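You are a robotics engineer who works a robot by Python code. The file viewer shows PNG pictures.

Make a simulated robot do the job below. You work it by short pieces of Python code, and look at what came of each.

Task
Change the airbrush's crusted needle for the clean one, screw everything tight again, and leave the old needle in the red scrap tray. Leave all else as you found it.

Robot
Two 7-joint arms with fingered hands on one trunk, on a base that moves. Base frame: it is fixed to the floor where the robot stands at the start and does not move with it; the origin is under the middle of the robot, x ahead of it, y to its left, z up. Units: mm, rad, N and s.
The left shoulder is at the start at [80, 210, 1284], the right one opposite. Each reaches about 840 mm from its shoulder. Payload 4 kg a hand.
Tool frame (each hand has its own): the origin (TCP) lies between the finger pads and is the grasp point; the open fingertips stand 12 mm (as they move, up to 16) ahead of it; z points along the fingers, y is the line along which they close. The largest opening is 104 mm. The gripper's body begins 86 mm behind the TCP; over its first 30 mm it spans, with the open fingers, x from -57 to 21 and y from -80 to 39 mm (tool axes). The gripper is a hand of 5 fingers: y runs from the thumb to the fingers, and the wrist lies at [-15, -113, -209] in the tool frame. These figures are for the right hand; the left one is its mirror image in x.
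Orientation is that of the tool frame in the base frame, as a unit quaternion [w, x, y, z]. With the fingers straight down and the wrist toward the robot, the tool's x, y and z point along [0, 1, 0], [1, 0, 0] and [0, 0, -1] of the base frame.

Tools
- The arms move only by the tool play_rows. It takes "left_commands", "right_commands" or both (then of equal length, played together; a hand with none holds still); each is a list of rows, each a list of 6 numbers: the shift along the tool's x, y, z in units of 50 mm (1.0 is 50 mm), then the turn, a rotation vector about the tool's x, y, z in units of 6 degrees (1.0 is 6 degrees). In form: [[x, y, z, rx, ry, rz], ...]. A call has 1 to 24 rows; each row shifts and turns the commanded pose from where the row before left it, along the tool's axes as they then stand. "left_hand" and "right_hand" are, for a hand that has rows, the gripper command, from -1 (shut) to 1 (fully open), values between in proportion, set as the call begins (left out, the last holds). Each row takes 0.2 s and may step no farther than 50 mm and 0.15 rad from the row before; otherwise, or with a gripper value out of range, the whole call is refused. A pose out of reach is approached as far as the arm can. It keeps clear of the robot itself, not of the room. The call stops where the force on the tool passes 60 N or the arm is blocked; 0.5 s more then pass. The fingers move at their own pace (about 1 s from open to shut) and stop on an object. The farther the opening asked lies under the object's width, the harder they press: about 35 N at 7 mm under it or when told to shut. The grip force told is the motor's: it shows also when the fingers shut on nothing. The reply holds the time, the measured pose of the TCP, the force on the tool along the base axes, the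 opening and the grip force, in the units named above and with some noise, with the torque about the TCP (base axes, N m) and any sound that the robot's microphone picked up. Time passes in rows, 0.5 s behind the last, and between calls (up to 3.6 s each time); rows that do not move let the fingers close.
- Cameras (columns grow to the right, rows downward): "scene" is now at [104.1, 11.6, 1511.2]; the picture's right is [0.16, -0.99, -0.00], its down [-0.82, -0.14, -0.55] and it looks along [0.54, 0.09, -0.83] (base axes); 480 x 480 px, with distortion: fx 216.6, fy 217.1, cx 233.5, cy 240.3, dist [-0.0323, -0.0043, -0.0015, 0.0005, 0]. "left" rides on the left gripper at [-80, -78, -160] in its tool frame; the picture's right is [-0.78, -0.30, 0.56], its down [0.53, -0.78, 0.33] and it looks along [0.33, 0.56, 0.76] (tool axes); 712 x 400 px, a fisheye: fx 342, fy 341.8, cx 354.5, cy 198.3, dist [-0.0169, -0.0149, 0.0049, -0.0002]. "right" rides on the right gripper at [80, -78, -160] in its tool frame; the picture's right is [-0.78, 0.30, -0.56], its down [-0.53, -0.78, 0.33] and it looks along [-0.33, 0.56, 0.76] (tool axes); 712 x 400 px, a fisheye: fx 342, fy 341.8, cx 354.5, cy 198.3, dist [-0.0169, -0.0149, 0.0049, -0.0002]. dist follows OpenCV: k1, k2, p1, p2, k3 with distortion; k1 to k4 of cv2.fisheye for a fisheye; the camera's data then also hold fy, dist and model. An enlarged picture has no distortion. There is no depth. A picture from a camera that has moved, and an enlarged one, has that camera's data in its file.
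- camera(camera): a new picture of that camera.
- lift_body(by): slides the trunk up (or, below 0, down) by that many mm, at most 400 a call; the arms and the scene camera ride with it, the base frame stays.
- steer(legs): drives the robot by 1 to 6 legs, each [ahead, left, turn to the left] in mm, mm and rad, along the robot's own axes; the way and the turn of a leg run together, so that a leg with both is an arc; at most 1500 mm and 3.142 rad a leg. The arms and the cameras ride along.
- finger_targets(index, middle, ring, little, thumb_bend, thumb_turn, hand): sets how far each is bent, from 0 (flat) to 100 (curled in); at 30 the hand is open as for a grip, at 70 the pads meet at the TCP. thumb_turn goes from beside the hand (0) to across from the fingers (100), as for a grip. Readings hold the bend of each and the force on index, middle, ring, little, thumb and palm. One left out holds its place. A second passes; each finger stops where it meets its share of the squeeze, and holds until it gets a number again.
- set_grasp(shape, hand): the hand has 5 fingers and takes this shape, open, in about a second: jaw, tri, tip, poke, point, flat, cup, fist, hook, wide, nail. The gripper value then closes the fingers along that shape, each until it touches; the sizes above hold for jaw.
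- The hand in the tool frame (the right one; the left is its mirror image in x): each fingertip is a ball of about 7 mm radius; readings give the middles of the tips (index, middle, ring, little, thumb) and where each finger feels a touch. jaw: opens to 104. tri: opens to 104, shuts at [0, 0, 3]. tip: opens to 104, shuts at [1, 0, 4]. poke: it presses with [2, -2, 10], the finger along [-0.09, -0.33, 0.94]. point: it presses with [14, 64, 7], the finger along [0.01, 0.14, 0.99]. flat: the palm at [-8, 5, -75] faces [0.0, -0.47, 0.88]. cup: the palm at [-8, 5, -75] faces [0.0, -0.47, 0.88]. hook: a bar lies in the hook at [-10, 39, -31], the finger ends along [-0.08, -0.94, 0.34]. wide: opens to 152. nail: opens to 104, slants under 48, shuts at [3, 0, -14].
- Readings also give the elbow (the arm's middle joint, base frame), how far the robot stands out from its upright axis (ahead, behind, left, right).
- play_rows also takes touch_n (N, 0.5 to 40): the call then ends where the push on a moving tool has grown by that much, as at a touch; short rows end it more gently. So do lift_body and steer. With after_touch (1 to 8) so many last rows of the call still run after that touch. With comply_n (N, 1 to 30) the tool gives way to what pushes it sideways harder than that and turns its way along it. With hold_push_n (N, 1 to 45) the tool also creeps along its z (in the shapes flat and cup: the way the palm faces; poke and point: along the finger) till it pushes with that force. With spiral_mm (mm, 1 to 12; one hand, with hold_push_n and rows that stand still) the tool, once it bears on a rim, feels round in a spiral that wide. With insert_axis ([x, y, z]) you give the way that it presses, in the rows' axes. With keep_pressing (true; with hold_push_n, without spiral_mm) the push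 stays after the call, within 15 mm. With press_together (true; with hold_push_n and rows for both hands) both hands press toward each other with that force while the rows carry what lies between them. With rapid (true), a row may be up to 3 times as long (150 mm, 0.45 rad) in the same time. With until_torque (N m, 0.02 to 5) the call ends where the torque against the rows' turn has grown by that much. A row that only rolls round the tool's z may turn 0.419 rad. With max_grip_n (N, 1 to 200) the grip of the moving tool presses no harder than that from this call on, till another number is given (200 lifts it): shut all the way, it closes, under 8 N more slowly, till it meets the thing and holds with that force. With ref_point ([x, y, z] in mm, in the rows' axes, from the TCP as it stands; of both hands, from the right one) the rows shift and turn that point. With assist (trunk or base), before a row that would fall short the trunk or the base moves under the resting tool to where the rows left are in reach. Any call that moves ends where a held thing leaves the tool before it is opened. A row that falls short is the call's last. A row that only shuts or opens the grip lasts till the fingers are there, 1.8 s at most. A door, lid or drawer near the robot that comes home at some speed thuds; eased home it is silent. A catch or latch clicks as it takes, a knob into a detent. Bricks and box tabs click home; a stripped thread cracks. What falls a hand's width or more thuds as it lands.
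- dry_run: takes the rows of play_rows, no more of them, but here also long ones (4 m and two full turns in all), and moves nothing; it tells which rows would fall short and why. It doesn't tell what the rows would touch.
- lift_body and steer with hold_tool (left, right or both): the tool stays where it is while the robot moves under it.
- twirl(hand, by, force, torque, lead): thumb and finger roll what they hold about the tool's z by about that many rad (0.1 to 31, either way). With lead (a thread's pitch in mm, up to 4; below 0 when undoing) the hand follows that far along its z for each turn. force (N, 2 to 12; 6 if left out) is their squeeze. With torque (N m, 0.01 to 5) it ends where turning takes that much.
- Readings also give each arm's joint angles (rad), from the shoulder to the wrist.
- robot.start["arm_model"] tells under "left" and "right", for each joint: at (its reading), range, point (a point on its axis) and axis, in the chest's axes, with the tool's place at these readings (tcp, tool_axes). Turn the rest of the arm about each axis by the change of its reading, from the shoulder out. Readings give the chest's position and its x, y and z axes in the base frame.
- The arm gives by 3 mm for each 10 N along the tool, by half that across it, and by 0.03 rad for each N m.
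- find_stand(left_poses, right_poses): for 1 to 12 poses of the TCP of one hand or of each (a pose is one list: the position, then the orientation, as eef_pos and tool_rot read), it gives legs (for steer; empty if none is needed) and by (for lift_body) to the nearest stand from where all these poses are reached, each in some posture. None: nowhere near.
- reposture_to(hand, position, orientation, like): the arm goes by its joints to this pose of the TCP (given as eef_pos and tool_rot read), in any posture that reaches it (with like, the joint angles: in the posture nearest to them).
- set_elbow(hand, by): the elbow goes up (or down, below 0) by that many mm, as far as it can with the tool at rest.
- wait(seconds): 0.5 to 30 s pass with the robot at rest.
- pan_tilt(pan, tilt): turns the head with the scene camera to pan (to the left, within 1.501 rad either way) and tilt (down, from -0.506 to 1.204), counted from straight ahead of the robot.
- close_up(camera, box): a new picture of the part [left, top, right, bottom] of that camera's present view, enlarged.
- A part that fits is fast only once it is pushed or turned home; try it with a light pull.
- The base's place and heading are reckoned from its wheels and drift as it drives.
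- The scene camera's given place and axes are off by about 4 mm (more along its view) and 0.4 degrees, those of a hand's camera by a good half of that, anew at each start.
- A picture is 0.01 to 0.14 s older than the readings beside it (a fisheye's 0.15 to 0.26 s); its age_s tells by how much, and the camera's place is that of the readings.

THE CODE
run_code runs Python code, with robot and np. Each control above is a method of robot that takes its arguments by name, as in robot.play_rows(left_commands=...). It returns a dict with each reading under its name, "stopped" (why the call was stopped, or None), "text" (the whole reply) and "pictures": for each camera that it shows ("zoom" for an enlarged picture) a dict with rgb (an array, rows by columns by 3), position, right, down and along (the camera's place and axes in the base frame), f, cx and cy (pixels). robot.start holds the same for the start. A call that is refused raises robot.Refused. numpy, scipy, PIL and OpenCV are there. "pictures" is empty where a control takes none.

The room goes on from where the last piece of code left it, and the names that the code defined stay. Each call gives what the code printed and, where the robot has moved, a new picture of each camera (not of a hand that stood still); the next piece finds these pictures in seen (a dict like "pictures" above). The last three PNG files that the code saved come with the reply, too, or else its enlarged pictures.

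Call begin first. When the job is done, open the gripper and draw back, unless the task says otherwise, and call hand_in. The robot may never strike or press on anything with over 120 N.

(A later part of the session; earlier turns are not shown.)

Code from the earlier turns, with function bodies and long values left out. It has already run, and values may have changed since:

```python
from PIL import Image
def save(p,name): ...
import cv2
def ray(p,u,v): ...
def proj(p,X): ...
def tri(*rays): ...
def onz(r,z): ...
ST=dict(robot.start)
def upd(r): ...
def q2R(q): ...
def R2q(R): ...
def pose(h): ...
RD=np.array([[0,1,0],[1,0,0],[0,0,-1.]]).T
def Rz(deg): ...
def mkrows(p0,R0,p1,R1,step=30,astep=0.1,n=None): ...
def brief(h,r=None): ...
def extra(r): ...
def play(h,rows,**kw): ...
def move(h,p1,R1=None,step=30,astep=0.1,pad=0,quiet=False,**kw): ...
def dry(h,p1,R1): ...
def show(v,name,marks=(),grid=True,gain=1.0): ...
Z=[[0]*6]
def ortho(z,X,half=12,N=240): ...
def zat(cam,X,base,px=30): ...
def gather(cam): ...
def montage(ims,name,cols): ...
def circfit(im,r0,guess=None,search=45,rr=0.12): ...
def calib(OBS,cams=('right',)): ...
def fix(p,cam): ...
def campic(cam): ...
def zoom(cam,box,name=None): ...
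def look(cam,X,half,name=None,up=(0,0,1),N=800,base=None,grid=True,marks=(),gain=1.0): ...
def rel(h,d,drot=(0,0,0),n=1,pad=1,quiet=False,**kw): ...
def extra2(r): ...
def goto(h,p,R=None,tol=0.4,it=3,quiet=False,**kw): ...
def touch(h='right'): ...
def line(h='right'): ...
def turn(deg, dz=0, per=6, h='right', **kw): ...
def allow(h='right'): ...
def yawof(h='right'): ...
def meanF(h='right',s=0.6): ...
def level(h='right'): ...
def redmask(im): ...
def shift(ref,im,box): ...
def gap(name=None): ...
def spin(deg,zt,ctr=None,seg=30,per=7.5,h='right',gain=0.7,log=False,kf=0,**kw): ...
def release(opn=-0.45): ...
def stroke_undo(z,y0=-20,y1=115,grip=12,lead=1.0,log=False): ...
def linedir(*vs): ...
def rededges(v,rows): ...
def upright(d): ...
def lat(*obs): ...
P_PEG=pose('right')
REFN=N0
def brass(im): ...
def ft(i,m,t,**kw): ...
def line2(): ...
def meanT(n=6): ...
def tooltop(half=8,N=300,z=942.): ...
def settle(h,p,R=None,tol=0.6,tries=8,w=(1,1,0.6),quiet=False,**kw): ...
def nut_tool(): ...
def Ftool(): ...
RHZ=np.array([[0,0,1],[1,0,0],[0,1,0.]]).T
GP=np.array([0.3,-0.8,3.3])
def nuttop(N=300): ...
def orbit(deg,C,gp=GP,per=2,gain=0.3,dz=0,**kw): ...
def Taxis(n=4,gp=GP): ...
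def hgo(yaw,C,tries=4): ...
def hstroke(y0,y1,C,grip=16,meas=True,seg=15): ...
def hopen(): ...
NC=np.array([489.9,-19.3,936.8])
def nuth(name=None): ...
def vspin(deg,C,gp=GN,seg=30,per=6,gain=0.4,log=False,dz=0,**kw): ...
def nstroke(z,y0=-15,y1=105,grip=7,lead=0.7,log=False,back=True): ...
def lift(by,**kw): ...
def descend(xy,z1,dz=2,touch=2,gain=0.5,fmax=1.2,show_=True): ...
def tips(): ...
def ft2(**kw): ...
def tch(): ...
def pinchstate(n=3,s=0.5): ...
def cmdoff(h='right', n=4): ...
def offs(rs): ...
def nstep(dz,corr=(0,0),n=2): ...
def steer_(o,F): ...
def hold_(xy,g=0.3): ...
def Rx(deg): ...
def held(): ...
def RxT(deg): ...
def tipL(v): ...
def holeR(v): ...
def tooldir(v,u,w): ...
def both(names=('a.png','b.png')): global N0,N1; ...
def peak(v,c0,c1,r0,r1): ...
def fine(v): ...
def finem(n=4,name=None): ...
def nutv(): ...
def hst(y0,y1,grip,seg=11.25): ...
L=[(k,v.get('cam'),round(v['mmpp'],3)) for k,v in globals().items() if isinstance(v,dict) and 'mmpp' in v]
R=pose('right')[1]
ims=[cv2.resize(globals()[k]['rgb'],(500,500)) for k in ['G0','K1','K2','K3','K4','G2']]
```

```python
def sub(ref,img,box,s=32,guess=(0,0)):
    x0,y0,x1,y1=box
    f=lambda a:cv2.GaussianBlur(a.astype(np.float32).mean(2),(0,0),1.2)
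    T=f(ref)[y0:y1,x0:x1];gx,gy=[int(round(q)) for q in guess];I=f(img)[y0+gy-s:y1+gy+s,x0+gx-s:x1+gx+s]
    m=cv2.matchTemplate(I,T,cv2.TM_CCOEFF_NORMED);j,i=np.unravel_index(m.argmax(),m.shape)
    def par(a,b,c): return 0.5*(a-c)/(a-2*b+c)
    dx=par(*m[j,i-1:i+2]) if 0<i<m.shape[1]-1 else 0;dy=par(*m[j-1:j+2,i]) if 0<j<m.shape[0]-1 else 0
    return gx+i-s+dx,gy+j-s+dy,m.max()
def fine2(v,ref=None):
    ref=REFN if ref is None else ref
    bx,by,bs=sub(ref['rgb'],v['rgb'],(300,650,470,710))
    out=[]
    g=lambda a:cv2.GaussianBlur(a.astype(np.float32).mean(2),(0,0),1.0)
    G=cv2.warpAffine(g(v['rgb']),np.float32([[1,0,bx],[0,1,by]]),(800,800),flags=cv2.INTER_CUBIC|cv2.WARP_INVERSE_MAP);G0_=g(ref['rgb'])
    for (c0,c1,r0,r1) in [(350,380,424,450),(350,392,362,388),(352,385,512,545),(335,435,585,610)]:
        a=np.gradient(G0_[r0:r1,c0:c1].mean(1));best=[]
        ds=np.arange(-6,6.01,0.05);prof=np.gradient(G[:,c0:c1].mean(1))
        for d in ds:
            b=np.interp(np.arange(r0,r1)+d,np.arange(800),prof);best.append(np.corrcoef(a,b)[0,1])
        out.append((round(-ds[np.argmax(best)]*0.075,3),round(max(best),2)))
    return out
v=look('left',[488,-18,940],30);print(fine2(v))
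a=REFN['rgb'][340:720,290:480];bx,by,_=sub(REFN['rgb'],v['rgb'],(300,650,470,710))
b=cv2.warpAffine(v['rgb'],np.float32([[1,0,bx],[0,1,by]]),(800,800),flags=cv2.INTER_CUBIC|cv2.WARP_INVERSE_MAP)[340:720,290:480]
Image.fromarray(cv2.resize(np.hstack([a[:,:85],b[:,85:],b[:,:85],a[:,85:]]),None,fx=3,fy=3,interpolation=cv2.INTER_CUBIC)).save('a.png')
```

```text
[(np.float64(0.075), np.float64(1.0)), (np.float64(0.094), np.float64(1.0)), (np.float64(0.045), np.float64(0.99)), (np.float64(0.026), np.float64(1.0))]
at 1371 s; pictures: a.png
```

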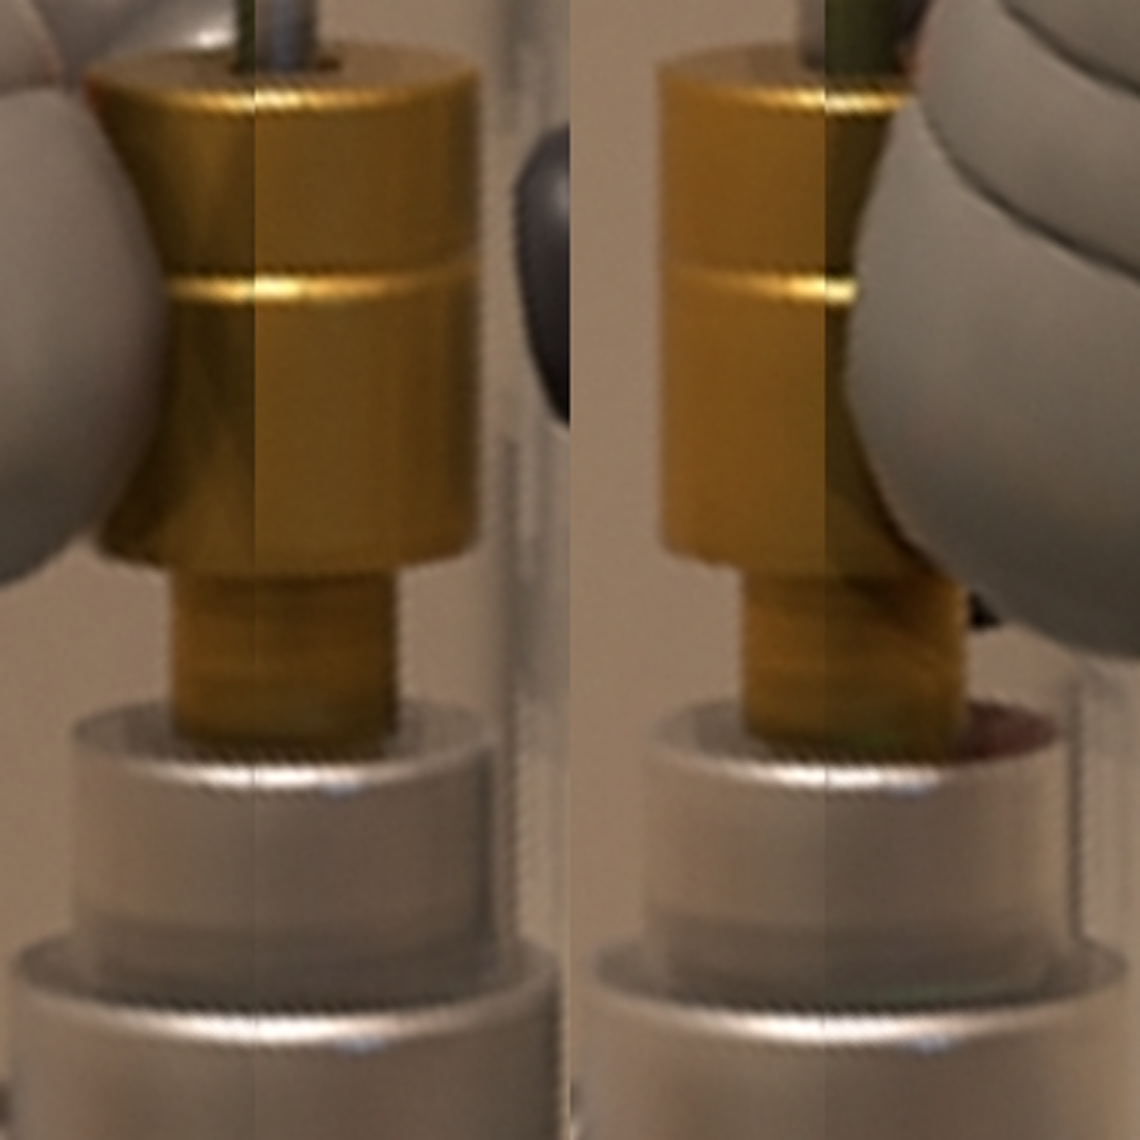

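```python
R=Rz(-5)@RHZ
p,R0=pose('right')
move('right',NC-R@GP-30*R[:,2],R,step=10,astep=0.07,touch_n=6,pad=1)
settle('right',NC-R@GP+[0,0,-0.8],R,step=6,touch_n=4,tries=4)
upd(robot.wait(seconds=0.5))
def nutbig(name):
    v=look('right',[488.0,-18.5,939],8,name)
    d=v['position']-np.array([488,-18.5,939]);print('cam az',round(np.degrees(np.arctan2(d[1],d[0])),1),'el',round(np.degrees(np.arctan2(d[2],np.hypot(d[0],d[1]))),1));return v
V0=nutbig('a.png');print(ST['right_joint angles'],ST['right_elbow'])
```

```text
right t 1373.9 pos [486.9 -53.7 936. ] rotv-from-down(deg) [89.77 -3.78 -3.51] F [-0.3, -0.7, 0.1] T [0.03, -0.01, 0.01] open 22.6 grip 0.0 ff [0.0, 0.0, 0.0, 0.0, 0.0, 0.0] stopped None
  | right joints allow a turn about the tool's z of: [1.047, -1.222]
t1377 [490.2 -23.1 936.2] [90.4 -3.7 -3.7] F [-0.1, -0.4, -0.2] T [0.03, 0.02, 0.01] op 22.6 ff [0.0, 0.0, 0.0] [] 
cam az -121.2 el 23.3
[0.866, 0.929, -2.292, 1.271, 1.047, 0.759, 1.513] [228.3, -410.0, 1117.9]
at 1377 s; pictures: scene, right, a.png
```

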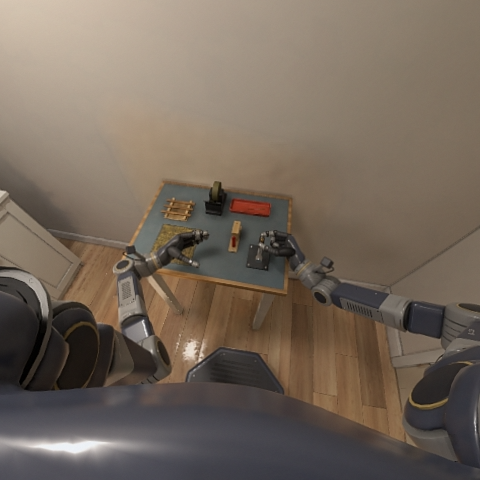

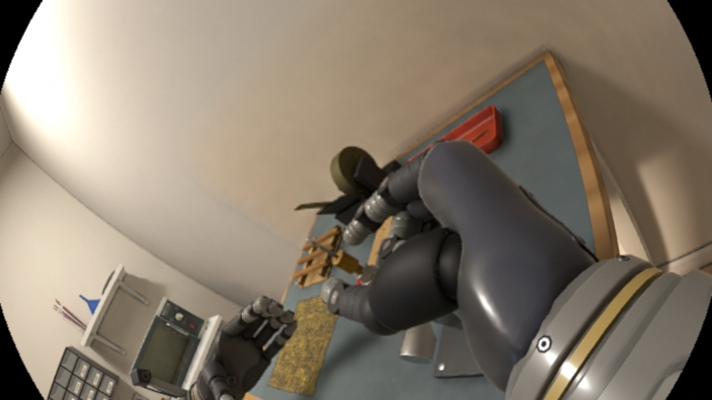

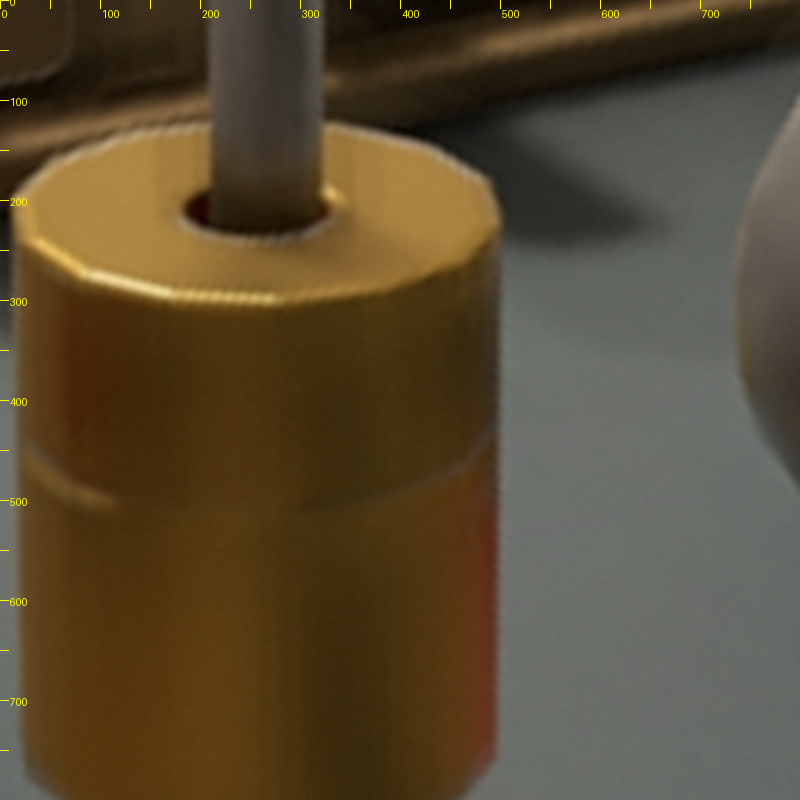

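```python
NCL=NC+[0,0,-1.0]
def hst2(y0,y1,grip,seg=4):
    hgo(y0,NCL);line()
    play('right',Z*5,right_hand=-1,max_grip_n=10)
    play('right',Z*3,max_grip_n=grip);line()
    n=int(round(abs(y1-y0)/seg));Ts=[Taxis(3)[0]]
    for i in range(n):
        if abs(pose('right')[0][2]-NCL[2])>2.5: print('abort');break
        orbit((y1-y0)/n,NCL,per=2,gain=0.2);line()
        if abs(pose('right')[0][2]-NCL[2])>2.5: print('abort');break
        Ts.append(Taxis(3)[0])
    hopen();upd(robot.wait(seconds=0.5));print('T',Ts)
hst2(3,-21,18)
hgo(-5,NCL);upd(robot.wait(seconds=0.5))
V1=nutbig('a.png');print(fine2(look('left',[488,-18,940],30,'b.png')))
```

```text
t1381 [490.4 -23.3 934.5] [89.86  2.43  2.07] F [0.8, -0.3, 1.2] T [-0.03, 0.0, 0.01] op 22.6 ff [0.0, 0.0, 0.1] [] 
t1384 [490.2 -23.1 934.6] [89.92  2.25  1.98] F [-0.2, 0.8, 0.2] T [0.04, 0.0, -0.03] op 2.5 ff [16.9, 0.1, 17.7] [' [[1.0, 5.4, 4.7], -, -, -, [0.5, -4.2, 3.4]]'] 
t1386 [490.2 -22.9 934.9] [89.88 -0.81 -0.45] F [-4.1, -1.0, 0.1] T [0.01, 0.03, 0.0] op 2.0 ff [15.8, 0.0, 18.9] [' [[0.7, 4.4, 4.0], -, -, -, [0.4, -5.3, 2.9]]'] 
t1389 [488.7 -22.9 934.9] [89.42 -3.78 -4.23] F [-3.2, 1.2, -2.3] T [0.01, 0.01, 0.03] op 2.2 ff [16.4, 0.0, 19.1] [' [[1.3, 4.9, 4.7], -, -, -, [0.4, -3.8, 3.1]]'] 
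t1391 [488.4 -22.8 934.9] [89.4  -6.84 -7.11] F [-3.7, 0.1, -1.8] T [-0.05, 0.01, 0.08] op 2.2 ff [16.2, 0.0, 20.2] [' [[0.7, 5.3, 4.0], -, -, -, [0.2, -4.2, 4.0]]'] 
t1393 [488.2 -22.7 934.9] [ 89.26  -9.82 -10.  ] F [-4.4, -0.4, -2.0] T [-0.03, 0.01, 0.05] op 2.2 ff [16.2, 0.0, 20.8] [' [[1.3, 5.2, 3.7], -, -, -, [0.3, -3.6, 3.8]]'] 
t1395 [489.4 -23.1 934.3] [ 89.01 -13.08 -13.35] F [-4.2, 0.4, -0.6] T [0.02, 0.03, 0.04] op 2.0 ff [16.1, 0.0, 20.8] [' [[1.4, 4.9, 3.0], -, -, -, [0.0, -3.9, 3.5]]'] 
t1398 [489.1 -22.7 934.4] [ 88.48 -16.25 -16.07] F [-6.1, 0.1, -1.6] T [-0.02, 0.01, 0.14] op 2.0 ff [16.8, 0.1, 21.8] [' [[1.0, 5.0, 3.0], -, -, -, [0.1, -4.1, 4.5]]'] 
T [np.float64(-0.026), np.float64(0.006), np.float64(0.044), np.float64(0.038), np.float64(0.073), np.float64(0.062), np.float64(0.095)]
cam az -120.7 el 23.6
[(np.float64(0.071), np.float64(1.0)), (np.float64(0.094), np.float64(1.0)), (np.float64(0.049), np.float64(0.99)), (np.float64(0.041), np.float64(1.0))]
at 1407 s; pictures: scene, a.png, b.png
```

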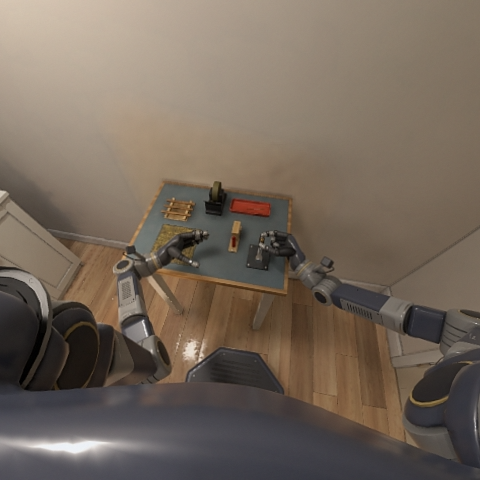

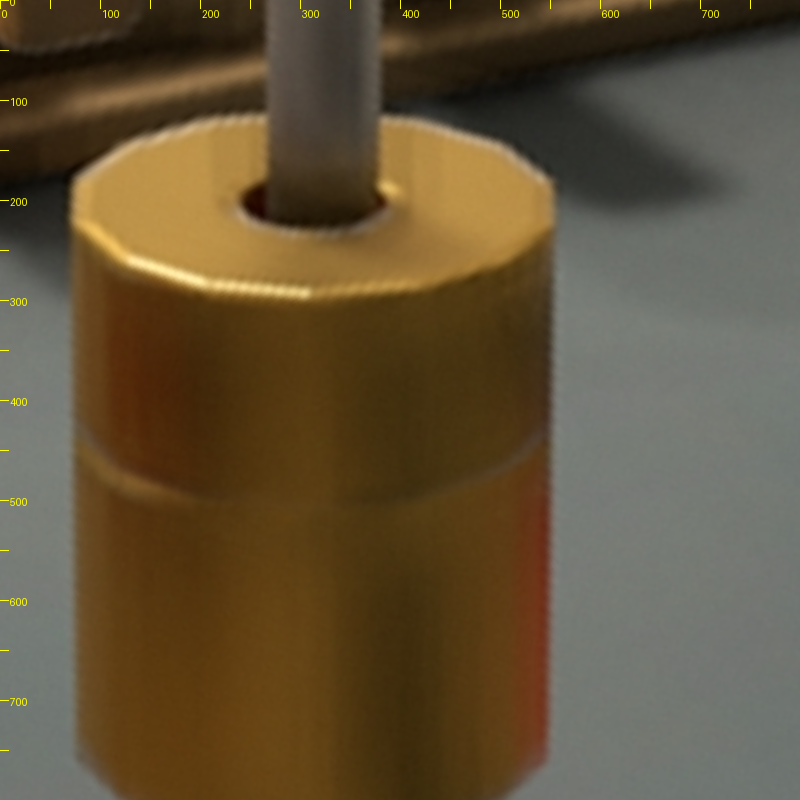

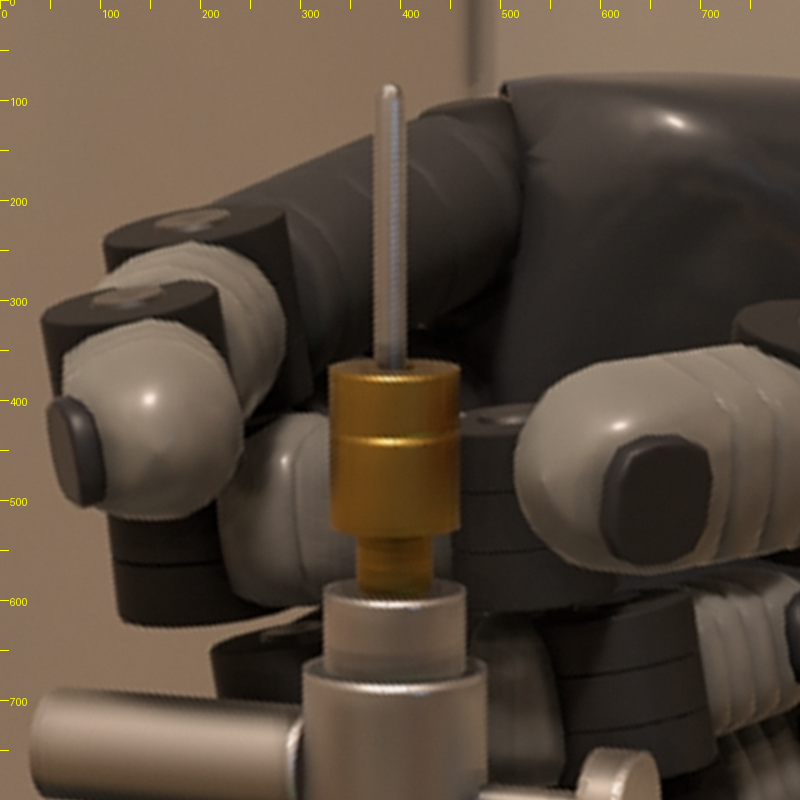

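```python
p,R=pose('right')
move('right',p-60*R[:,2],R,step=15,quiet=True)
move('right',[470,-110,1010],Rz(-15)@RHZ,quiet=True)
print(dry('right',[480,-60,1030],Rz(40)@RD))
move('right',[480,-60,1030],Rz(40)@RD)
upd(robot.set_grasp(shape='tri',hand='right'));play('right',Z*5,right_hand=-0.45)
print(P_PEG)
move('right',[500,40,1030],Rz(115)@RD)
settle('right',[536,79,930],Rz(115)@RD,tries=3,touch_n=10)
upd(robot.wait(seconds=0.5))
K3=look('right',[535,79,845],45,'a.png');K5=look('left',[535,79,850],45,'b.png')
```

```text
right hand would fall short: row 11 (row 11: the arm would meet the robot's body; short by 4.0 mm and 0.122 rad; another posture of the arm reaches the last pose; with assist the robot looks for a place from which the rows are in reach)
right fingertips at the last pose, as now bent (base frame): [[494.0, -46.0, 1027.0], [482.0, -67.0, 1078.0], [489.0, -82.0, 1086.0], [496.0, -91.0, 1093.0], [464.0, -71.0, 1027.0]]
None
right t 1414.0 pos [ 478.3  -58.3 1031. ] rotv-from-down(deg) [ 0.08 -0.41 40.2 ] F [0.1, 0.3, 0.6] T [0.01, 0.0, -0.01] open 22.5 grip 0.1 ff [0.1, 0.1, 0.1, 0.0, 0.0, 0.1] stopped None
  | right joints allow a turn about the tool's z of: [2.618, 0.0]
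(array([536.3,  79.6, 853.2]), array([[-0.9 , -0.43, -0.02],
       [-0.43,  0.9 ,  0.04],
       [-0.  ,  0.04, -1.  ]]))
right t 1420.5 pos [ 498.6   41.6 1029.7] rotv-from-down(deg) [ -0.19   0.19 115.07] F [-0.4, 0.2, -1.0] T [0.0, 0.01, 0.0] open 28.8 grip 0.0 ff [0.0, 0.0, 0.0, 0.0, 0.1, 0.0] stopped None
  | right joints allow a turn about the tool's z of: [1.047, -1.047]
t1428 [536.2  78.8 929.9] [  0.19   0.19 114.82] F [0.2, -0.3, 0.2] T [-0.04, 0.0, 0.02] op 28.8 ff [0.0, 0.0, 0.0] []
at 1428 s; pictures: scene, right, a.png, b.png
```

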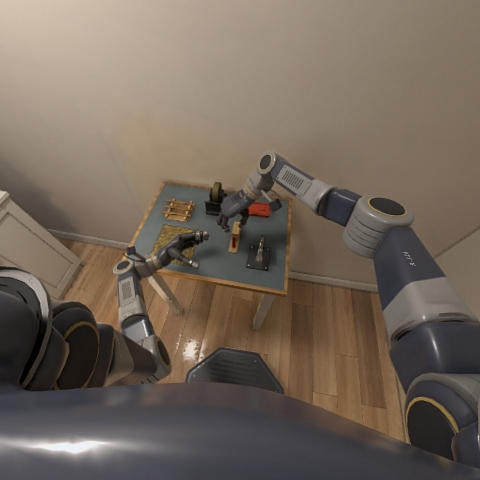

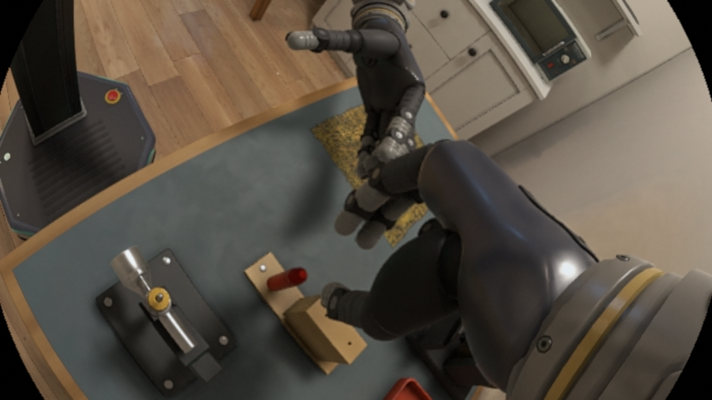

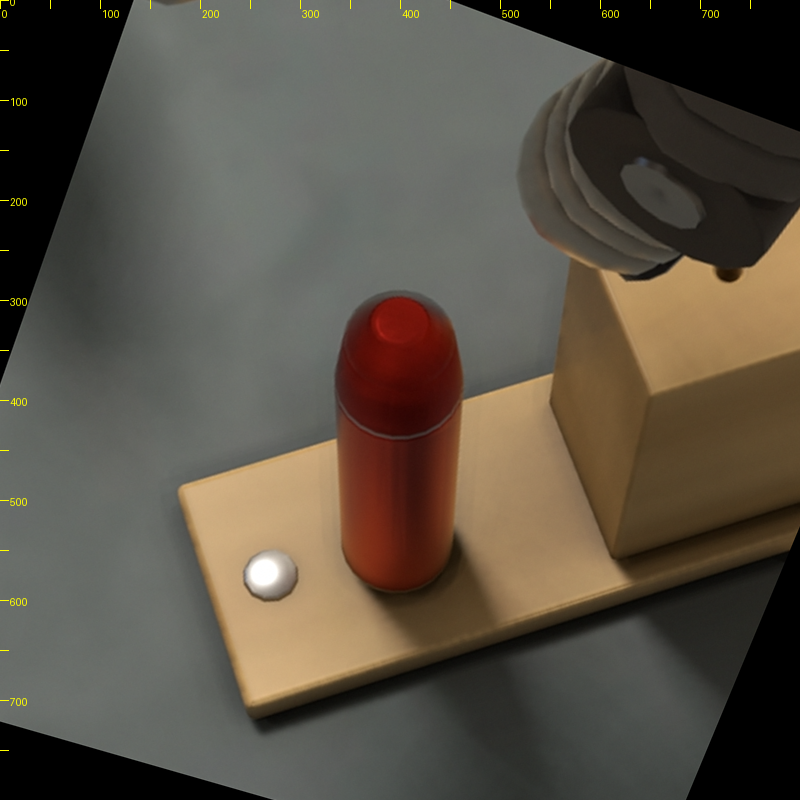

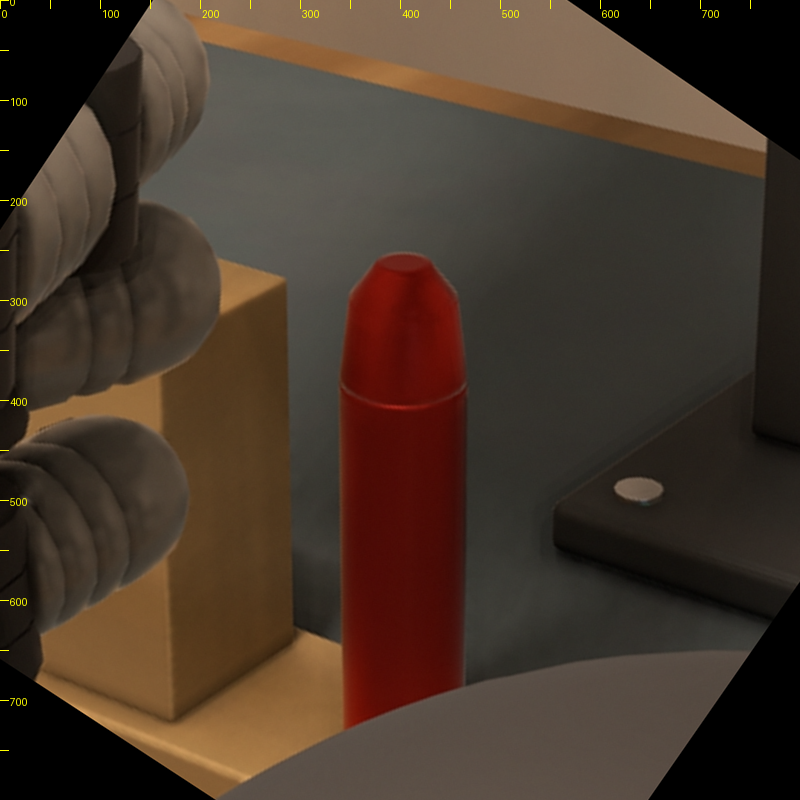

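```python
print(tri([(K3,401,320),(K5,404,262)]) if False else '')
R=Rz(115)@RD
settle('right',[535.4,78.8,880],R,tries=3,step=15,touch_n=5)
settle('right',[535.4,78.8,849],R,tries=5,step=8,touch_n=4,tol=0.5)
if not ST['stopped']:
    play('right',Z*8,right_hand=-1,max_grip_n=12);line()
upd(robot.wait(seconds=0.5))
K3=look('right',[535,79,845],35,'a.png');K5=look('left',[535,79,850],45,'b.png')
```

```text
t1433 [534.5  78.3 881. ] [  0.19   0.19 114.82] F [-0.1, 0.0, 1.1] T [0.02, 0.0, 0.03] op 28.8 ff [0.1, 0.0, 0.0] [] 
t1438 [534.6  79.1 848.3] [  0.19  -0.58 115.4 ] F [-0.9, 0.8, -0.9] T [0.03, 0.01, -0.01] op 28.8 ff [0.0, 0.0, 0.0] [] 
t1441 [534.6  79.1 848.3] [  0.19  -0.58 115.4 ] F [0.2, 0.3, -0.4] T [0.01, 0.0, 0.01] op 6.2 ff [5.9, 5.4, 10.7] [' [[5.3, 4.1, 4.3], [-6.4, 5.2, 3.6], -, -, [0.0, -4.8, 2.4]]']
at 1441 s; pictures: scene, right, a.png, b.png
```

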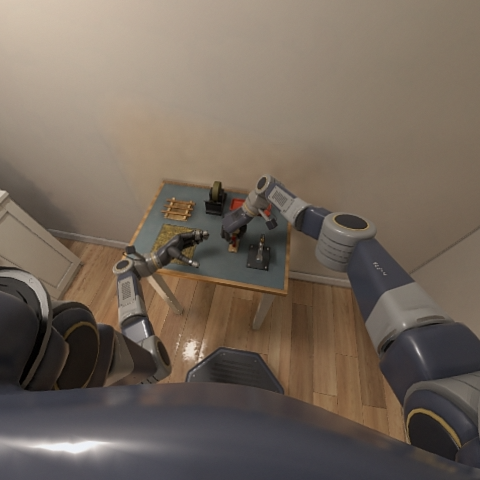

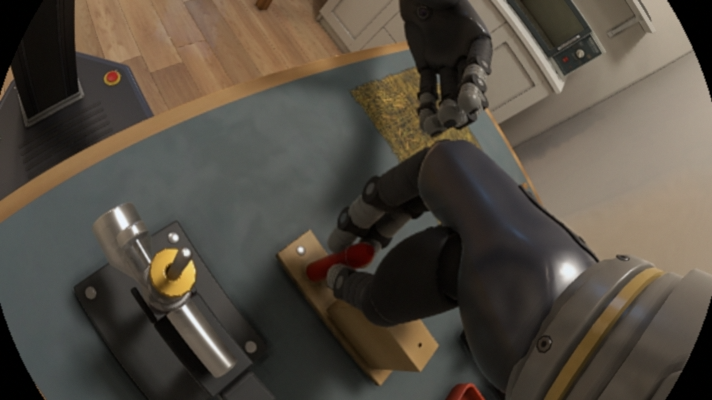

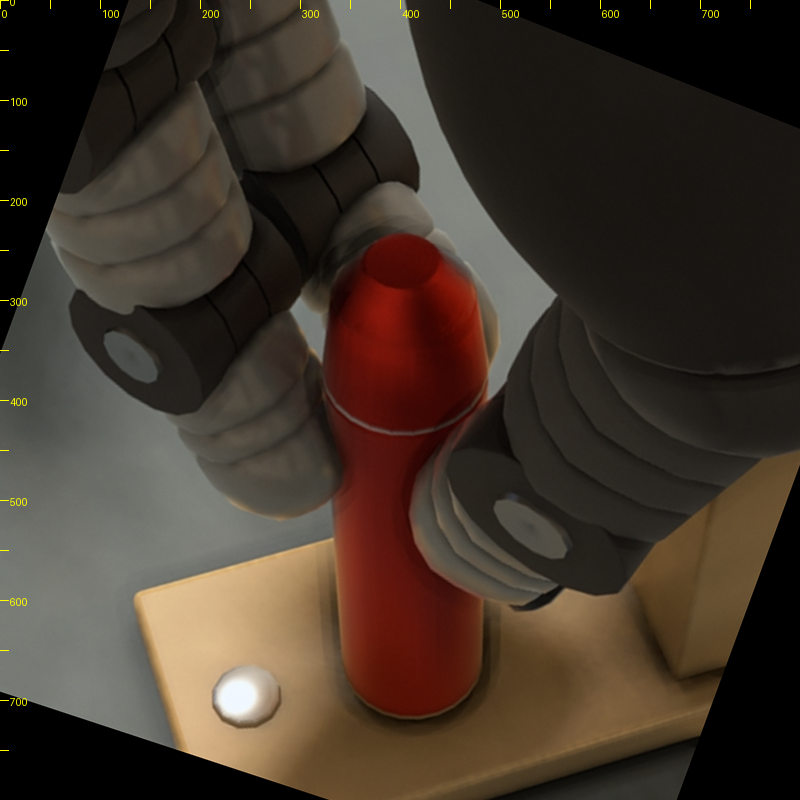

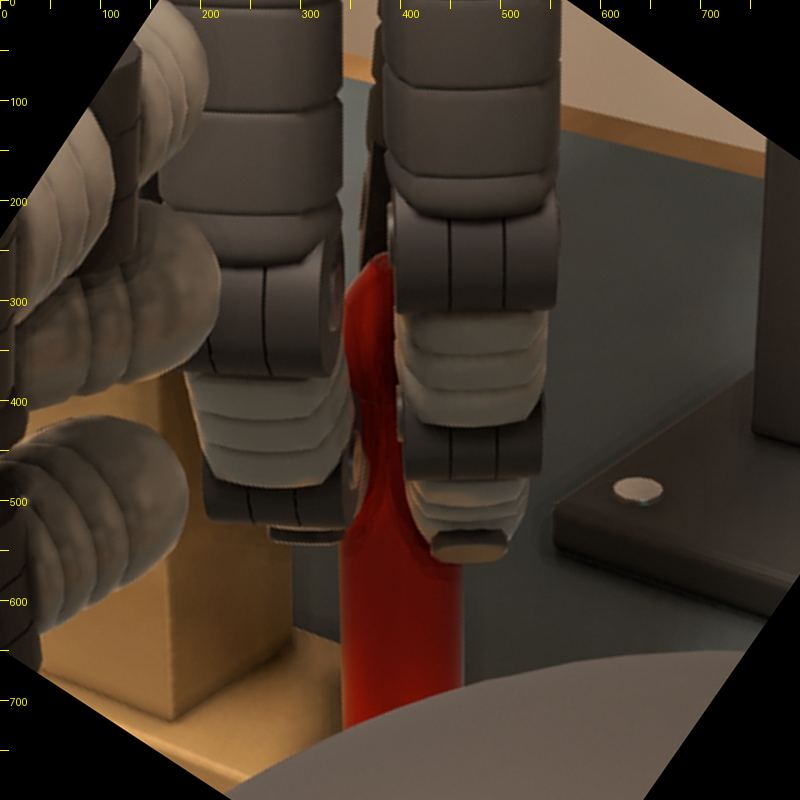

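```python
rel('right',[0,0,45],n=9,pad=0,quiet=True);line()
move('right',[535,78,1025],Rz(115)@RD,step=20,quiet=True);line()
settle('right',[489.2,-18.8,1018],Rz(60)@RD,step=15,tries=4)
upd(robot.wait(seconds=0.8))
H0=look('left',[488,-18.5,985],45,'a.png');H1=look('right',[488,-18.5,985],35,'b.png')
```

```text
t1444 [535.2  78.8 894.1] [  0.19  -0.58 115.4 ] F [-0.8, 0.4, -0.1] T [0.03, 0.01, -0.02] op 6.0 ff [5.8, 6.7, 10.8] [' [[5.5, 4.5, 3.2], [-6.0, 4.8, 3.9], -, -, [-0.3, -6.1, 2.9]]'] 
t1446 [ 534.9   80.3 1024.3] [ -0.39  -0.19 114.82] F [0.0, -0.1, -0.2] T [0.0, -0.01, 0.02] op 4.8 ff [4.5, 5.9, 10.2] [' [[5.5, 4.3, 3.7], [-5.4, 4.2, 3.3], -, -, [0.5, -6.1, 3.3]]'] 
t1451 [ 489.6  -18.1 1017.7] [ 0.08  0.59 60.09] F [-1.2, -0.1, -0.7] T [-0.03, 0.01, 0.02] op 6.3 ff [6.6, 7.0, 10.6] [' [[4.6, 4.6, 3.0], [-6.5, 4.5, 3.4], -, -, [0.1, -5.7, 3.0]]']
at 1452 s; pictures: scene, right, a.png, b.png
```

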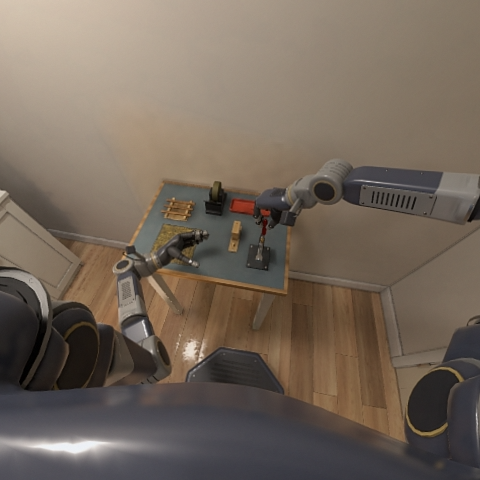

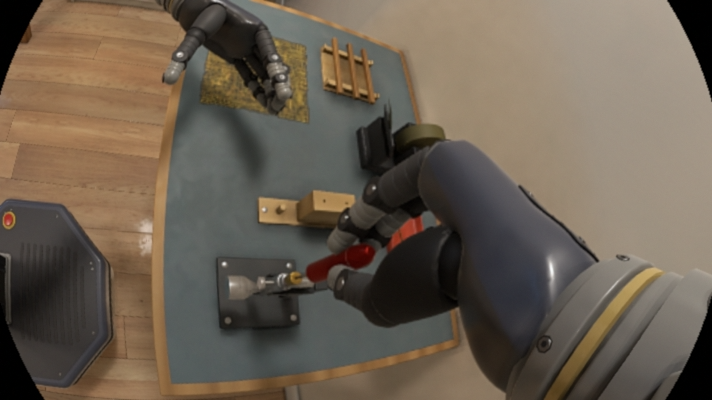

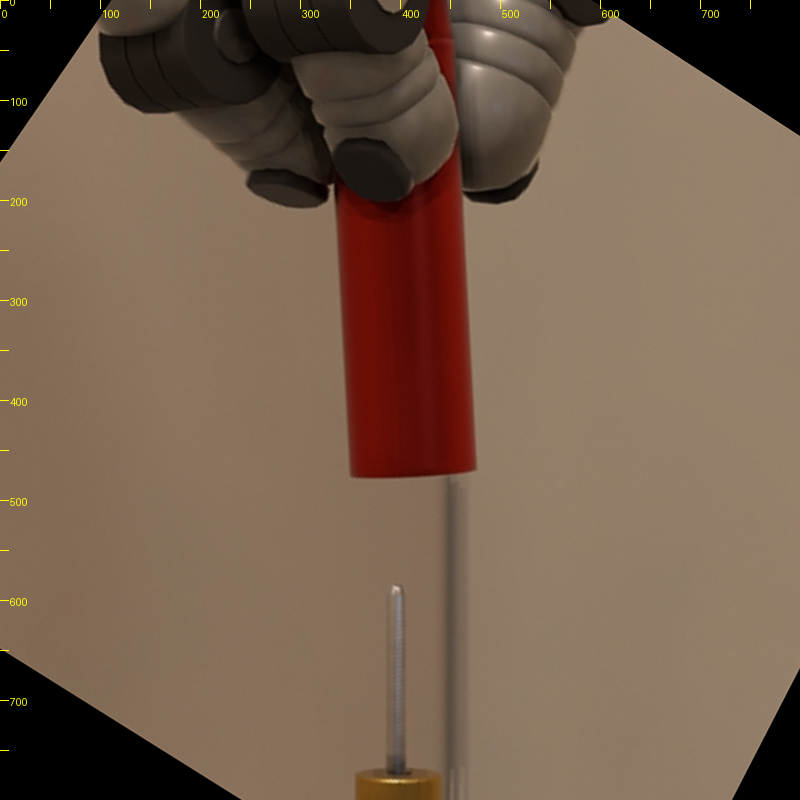

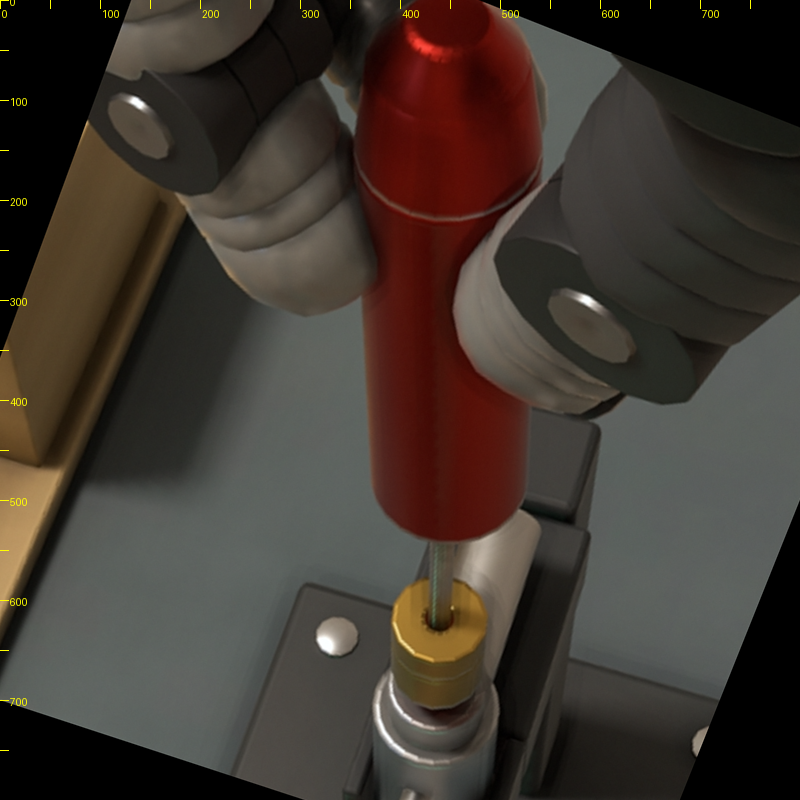

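```python
def rededge(v,r):
    g=cv2.GaussianBlur(v['rgb'].astype(np.float32),(0,0),1.0)[r-3:r+4].mean(0)
    q=g[:,0]/(g[:,1]+g[:,2]+10);m=q>1.0
    idx=np.where(m)[0];runs=np.split(idx,np.where(np.diff(idx)>6)[0]+1);k=max(runs,key=len)
    return k[0],k[-1]
for r in (230,300,380,450): print(r,rededge(H0,r))
for r in (150,420,450,480): print(r,rededge(H1,r))
d=linedir((H0,(399,230),(412,450)),(H1,(449,165),(450,480)));print(d,np.degrees(np.arccos(d[2])))
dn=linedir((H0,(396,595),(397,765)),(H1,(441,545),(439,625)));print(dn)
```

```text
230 (np.int64(338), np.int64(461))
300 (np.int64(342), np.int64(465))
380 (np.int64(347), np.int64(469))
450 (np.int64(350), np.int64(473))
150 (np.int64(359), np.int64(536))
420 (np.int64(380), np.int64(519))
450 (np.int64(382), np.int64(517))
480 (np.int64(386), np.int64(516))
[0.05 0.03 1.  ] 3.480140285796971
[0. 0. 1.]
at 1452 s; pictures: none, as the robot has not moved
```

```python
p,R=pose('right')
RHD=upright(d)@R
move('right',p+[0,0,-6],RHD,pad=2,astep=0.02,quiet=True);upd(robot.wait(seconds=0.8));line()
H0=look('left',[488,-18.5,975],40,'a.png');H1=look('right',[488,-18.5,975],35,'b.png')
for r in (230,300,380,420): print(r,rededge(H0,r))
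```

```text
t1454 [ 488.9  -18.1 1012.8] [ 0.   -3.06 60.19] F [-0.7, -0.3, -0.3] T [-0.04, 0.0, -0.02] op 5.6 ff [5.9, 7.4, 10.1] [' [[5.2, 5.0, 4.4], [-5.4, 4.9, 5.3], -, -, [-0.1, -6.0, 3.0]]'] 
230 (np.int64(316), np.int64(456))
300 (np.int64(316), np.int64(455))
380 (np.int64(315), np.int64(454))
420 (np.int64(314), np.int64(453))
at 1454 s; pictures: scene, right, a.png, b.png
```

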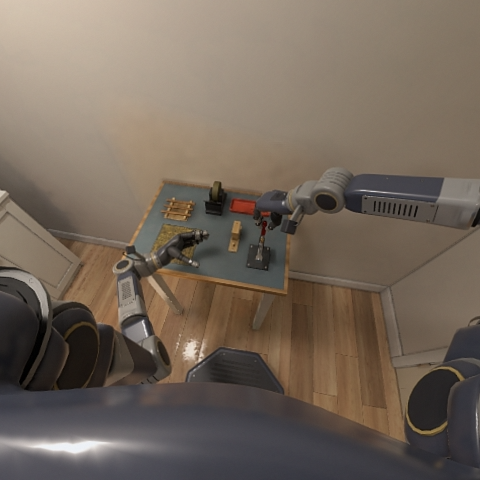

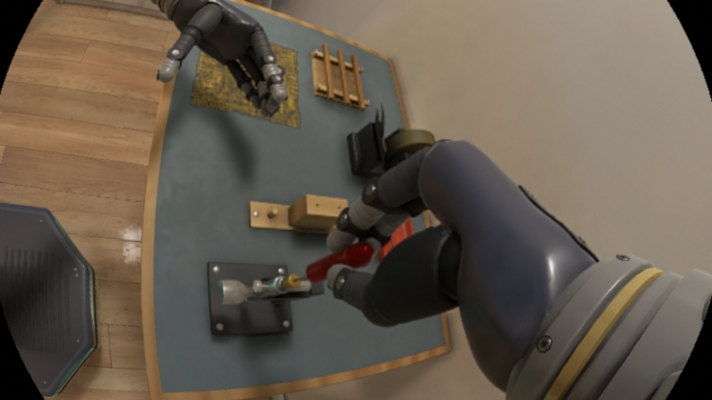

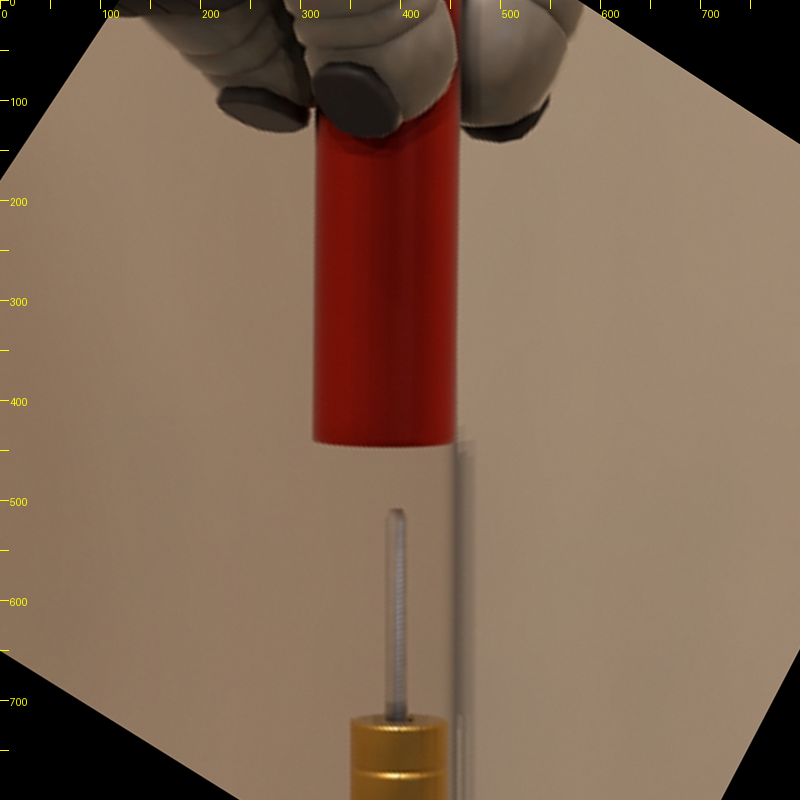

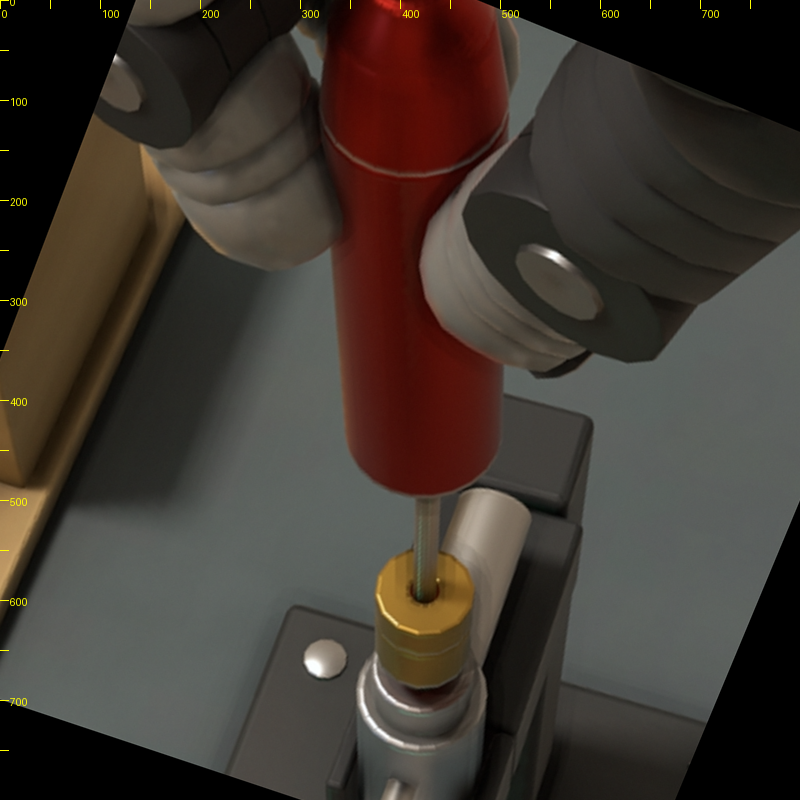

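```python
d=linedir((H0,(386,230),(383.5,420)),(H1,(416,115),(423,440)));print(d,np.degrees(np.arccos(d[2])))
e=lat((H0,15),(H1,4))
p,R=pose('right')
U=upright(d); R2=U@R
bot=p-41*d  # rough place of the mouth
shift_b=(U@(-41*d))-(-41*d)
tgt=p+np.array([e[0],e[1],0])-shift_b*[1,1,0];print(tgt,shift_b)
tgt[2]=988
move('right',tgt,R2,step=4,pad=1,touch_n=4,quiet=True);upd(robot.wait(seconds=0.8));line()
H0=look('left',[488,-18.5,950],25,'a.png');H1=look('right',[488,-18.5,950],30,'b.png')
for r in (100,250,380): print(r,rededge(H0,r))
```

```text
[-0.02  0.01  1.  ] 1.3577091529021725
lat [-1.32 -0.75] res [-0. -0.]
[ 488.36  -19.42 1012.8 ] [-0.79  0.57 -0.01]
t1458 [488.4 -19.  988.5] [ 1.36 -2.38 60.08] F [0.0, 0.1, 0.9] T [0.01, 0.01, 0.01] op 5.6 ff [5.9, 7.4, 10.1] [' [[5.5, 5.3, 4.1], [-4.7, 5.7, 5.2], -, -, [0.6, -6.6, 3.5]]'] 
100 (np.int64(286), np.int64(510))
250 (np.int64(287), np.int64(511))
380 (np.int64(289), np.int64(511))
at 1458 s; pictures: scene, right, a.png, b.png
```

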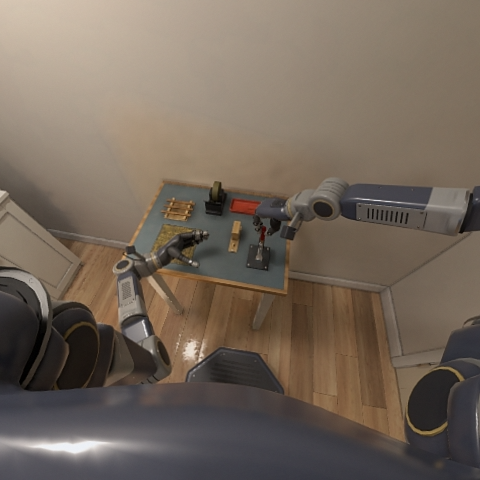

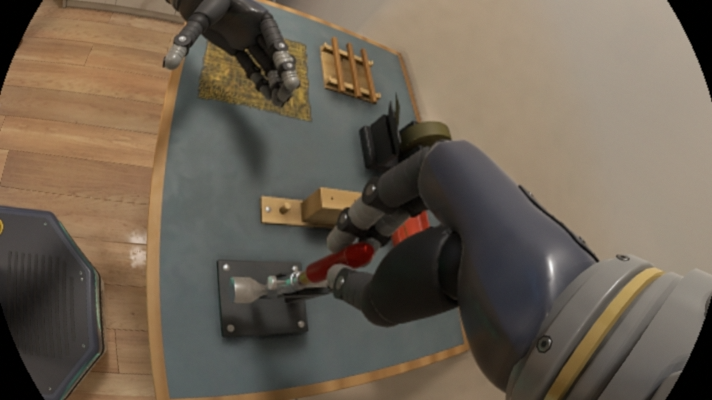

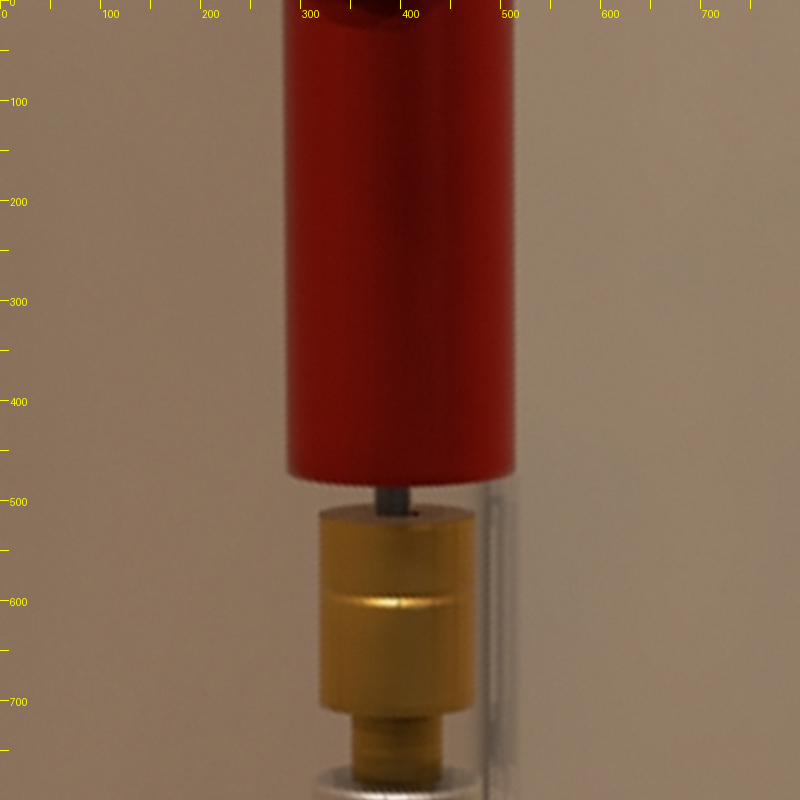

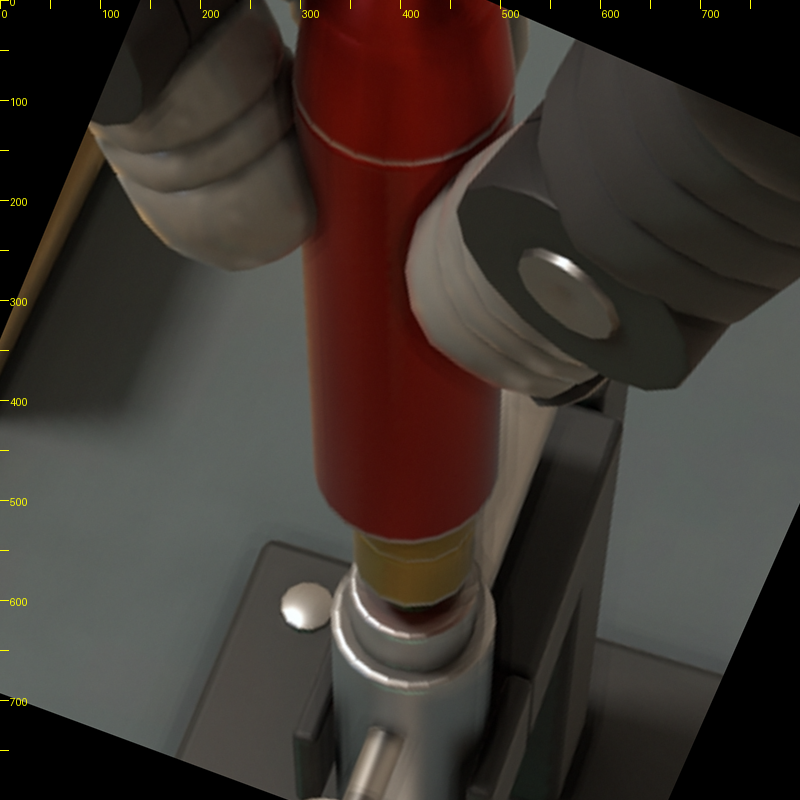

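```python
e=lat((H0,-4),(H1,5))
XYH=pose('right')[0][:2]+e
ok=descend(XYH,978,dz=2,touch=2,gain=0.4,fmax=1.5);print(ok)
H0=look('left',[488,-18.5,940],25,'a.png');H1=look('right',[488,-18.5,940],30,'b.png')
```

```text
lat [ 0.37 -0.28] res [-0.  0.]
[489.1 -18.7 983.9] [ 0.13 -0.25  0.19] 
[490.3 -20.2 984.2] [ 0.18 -0.12  0.19] STOP
[489.5 -19.7 984.3] [0.44 0.08 0.78] STOP
[489.3 -19.6 984.2] [ 1.03 -0.07  1.29] STOP
[488.6 -19.8 982. ] [-0.28 -0.09 -0.23] 
[489.5 -19.1 979.6] [ 0.22 -0.18 -0.2 ] 
[488.1 -18.6 979.1] [ 0.23 -0.09 -0.34] 
[488.8 -18.6 977.8] [ 0.27 -0.14  0.04] 
True
at 1470 s; pictures: scene, right, a.png, b.png
```

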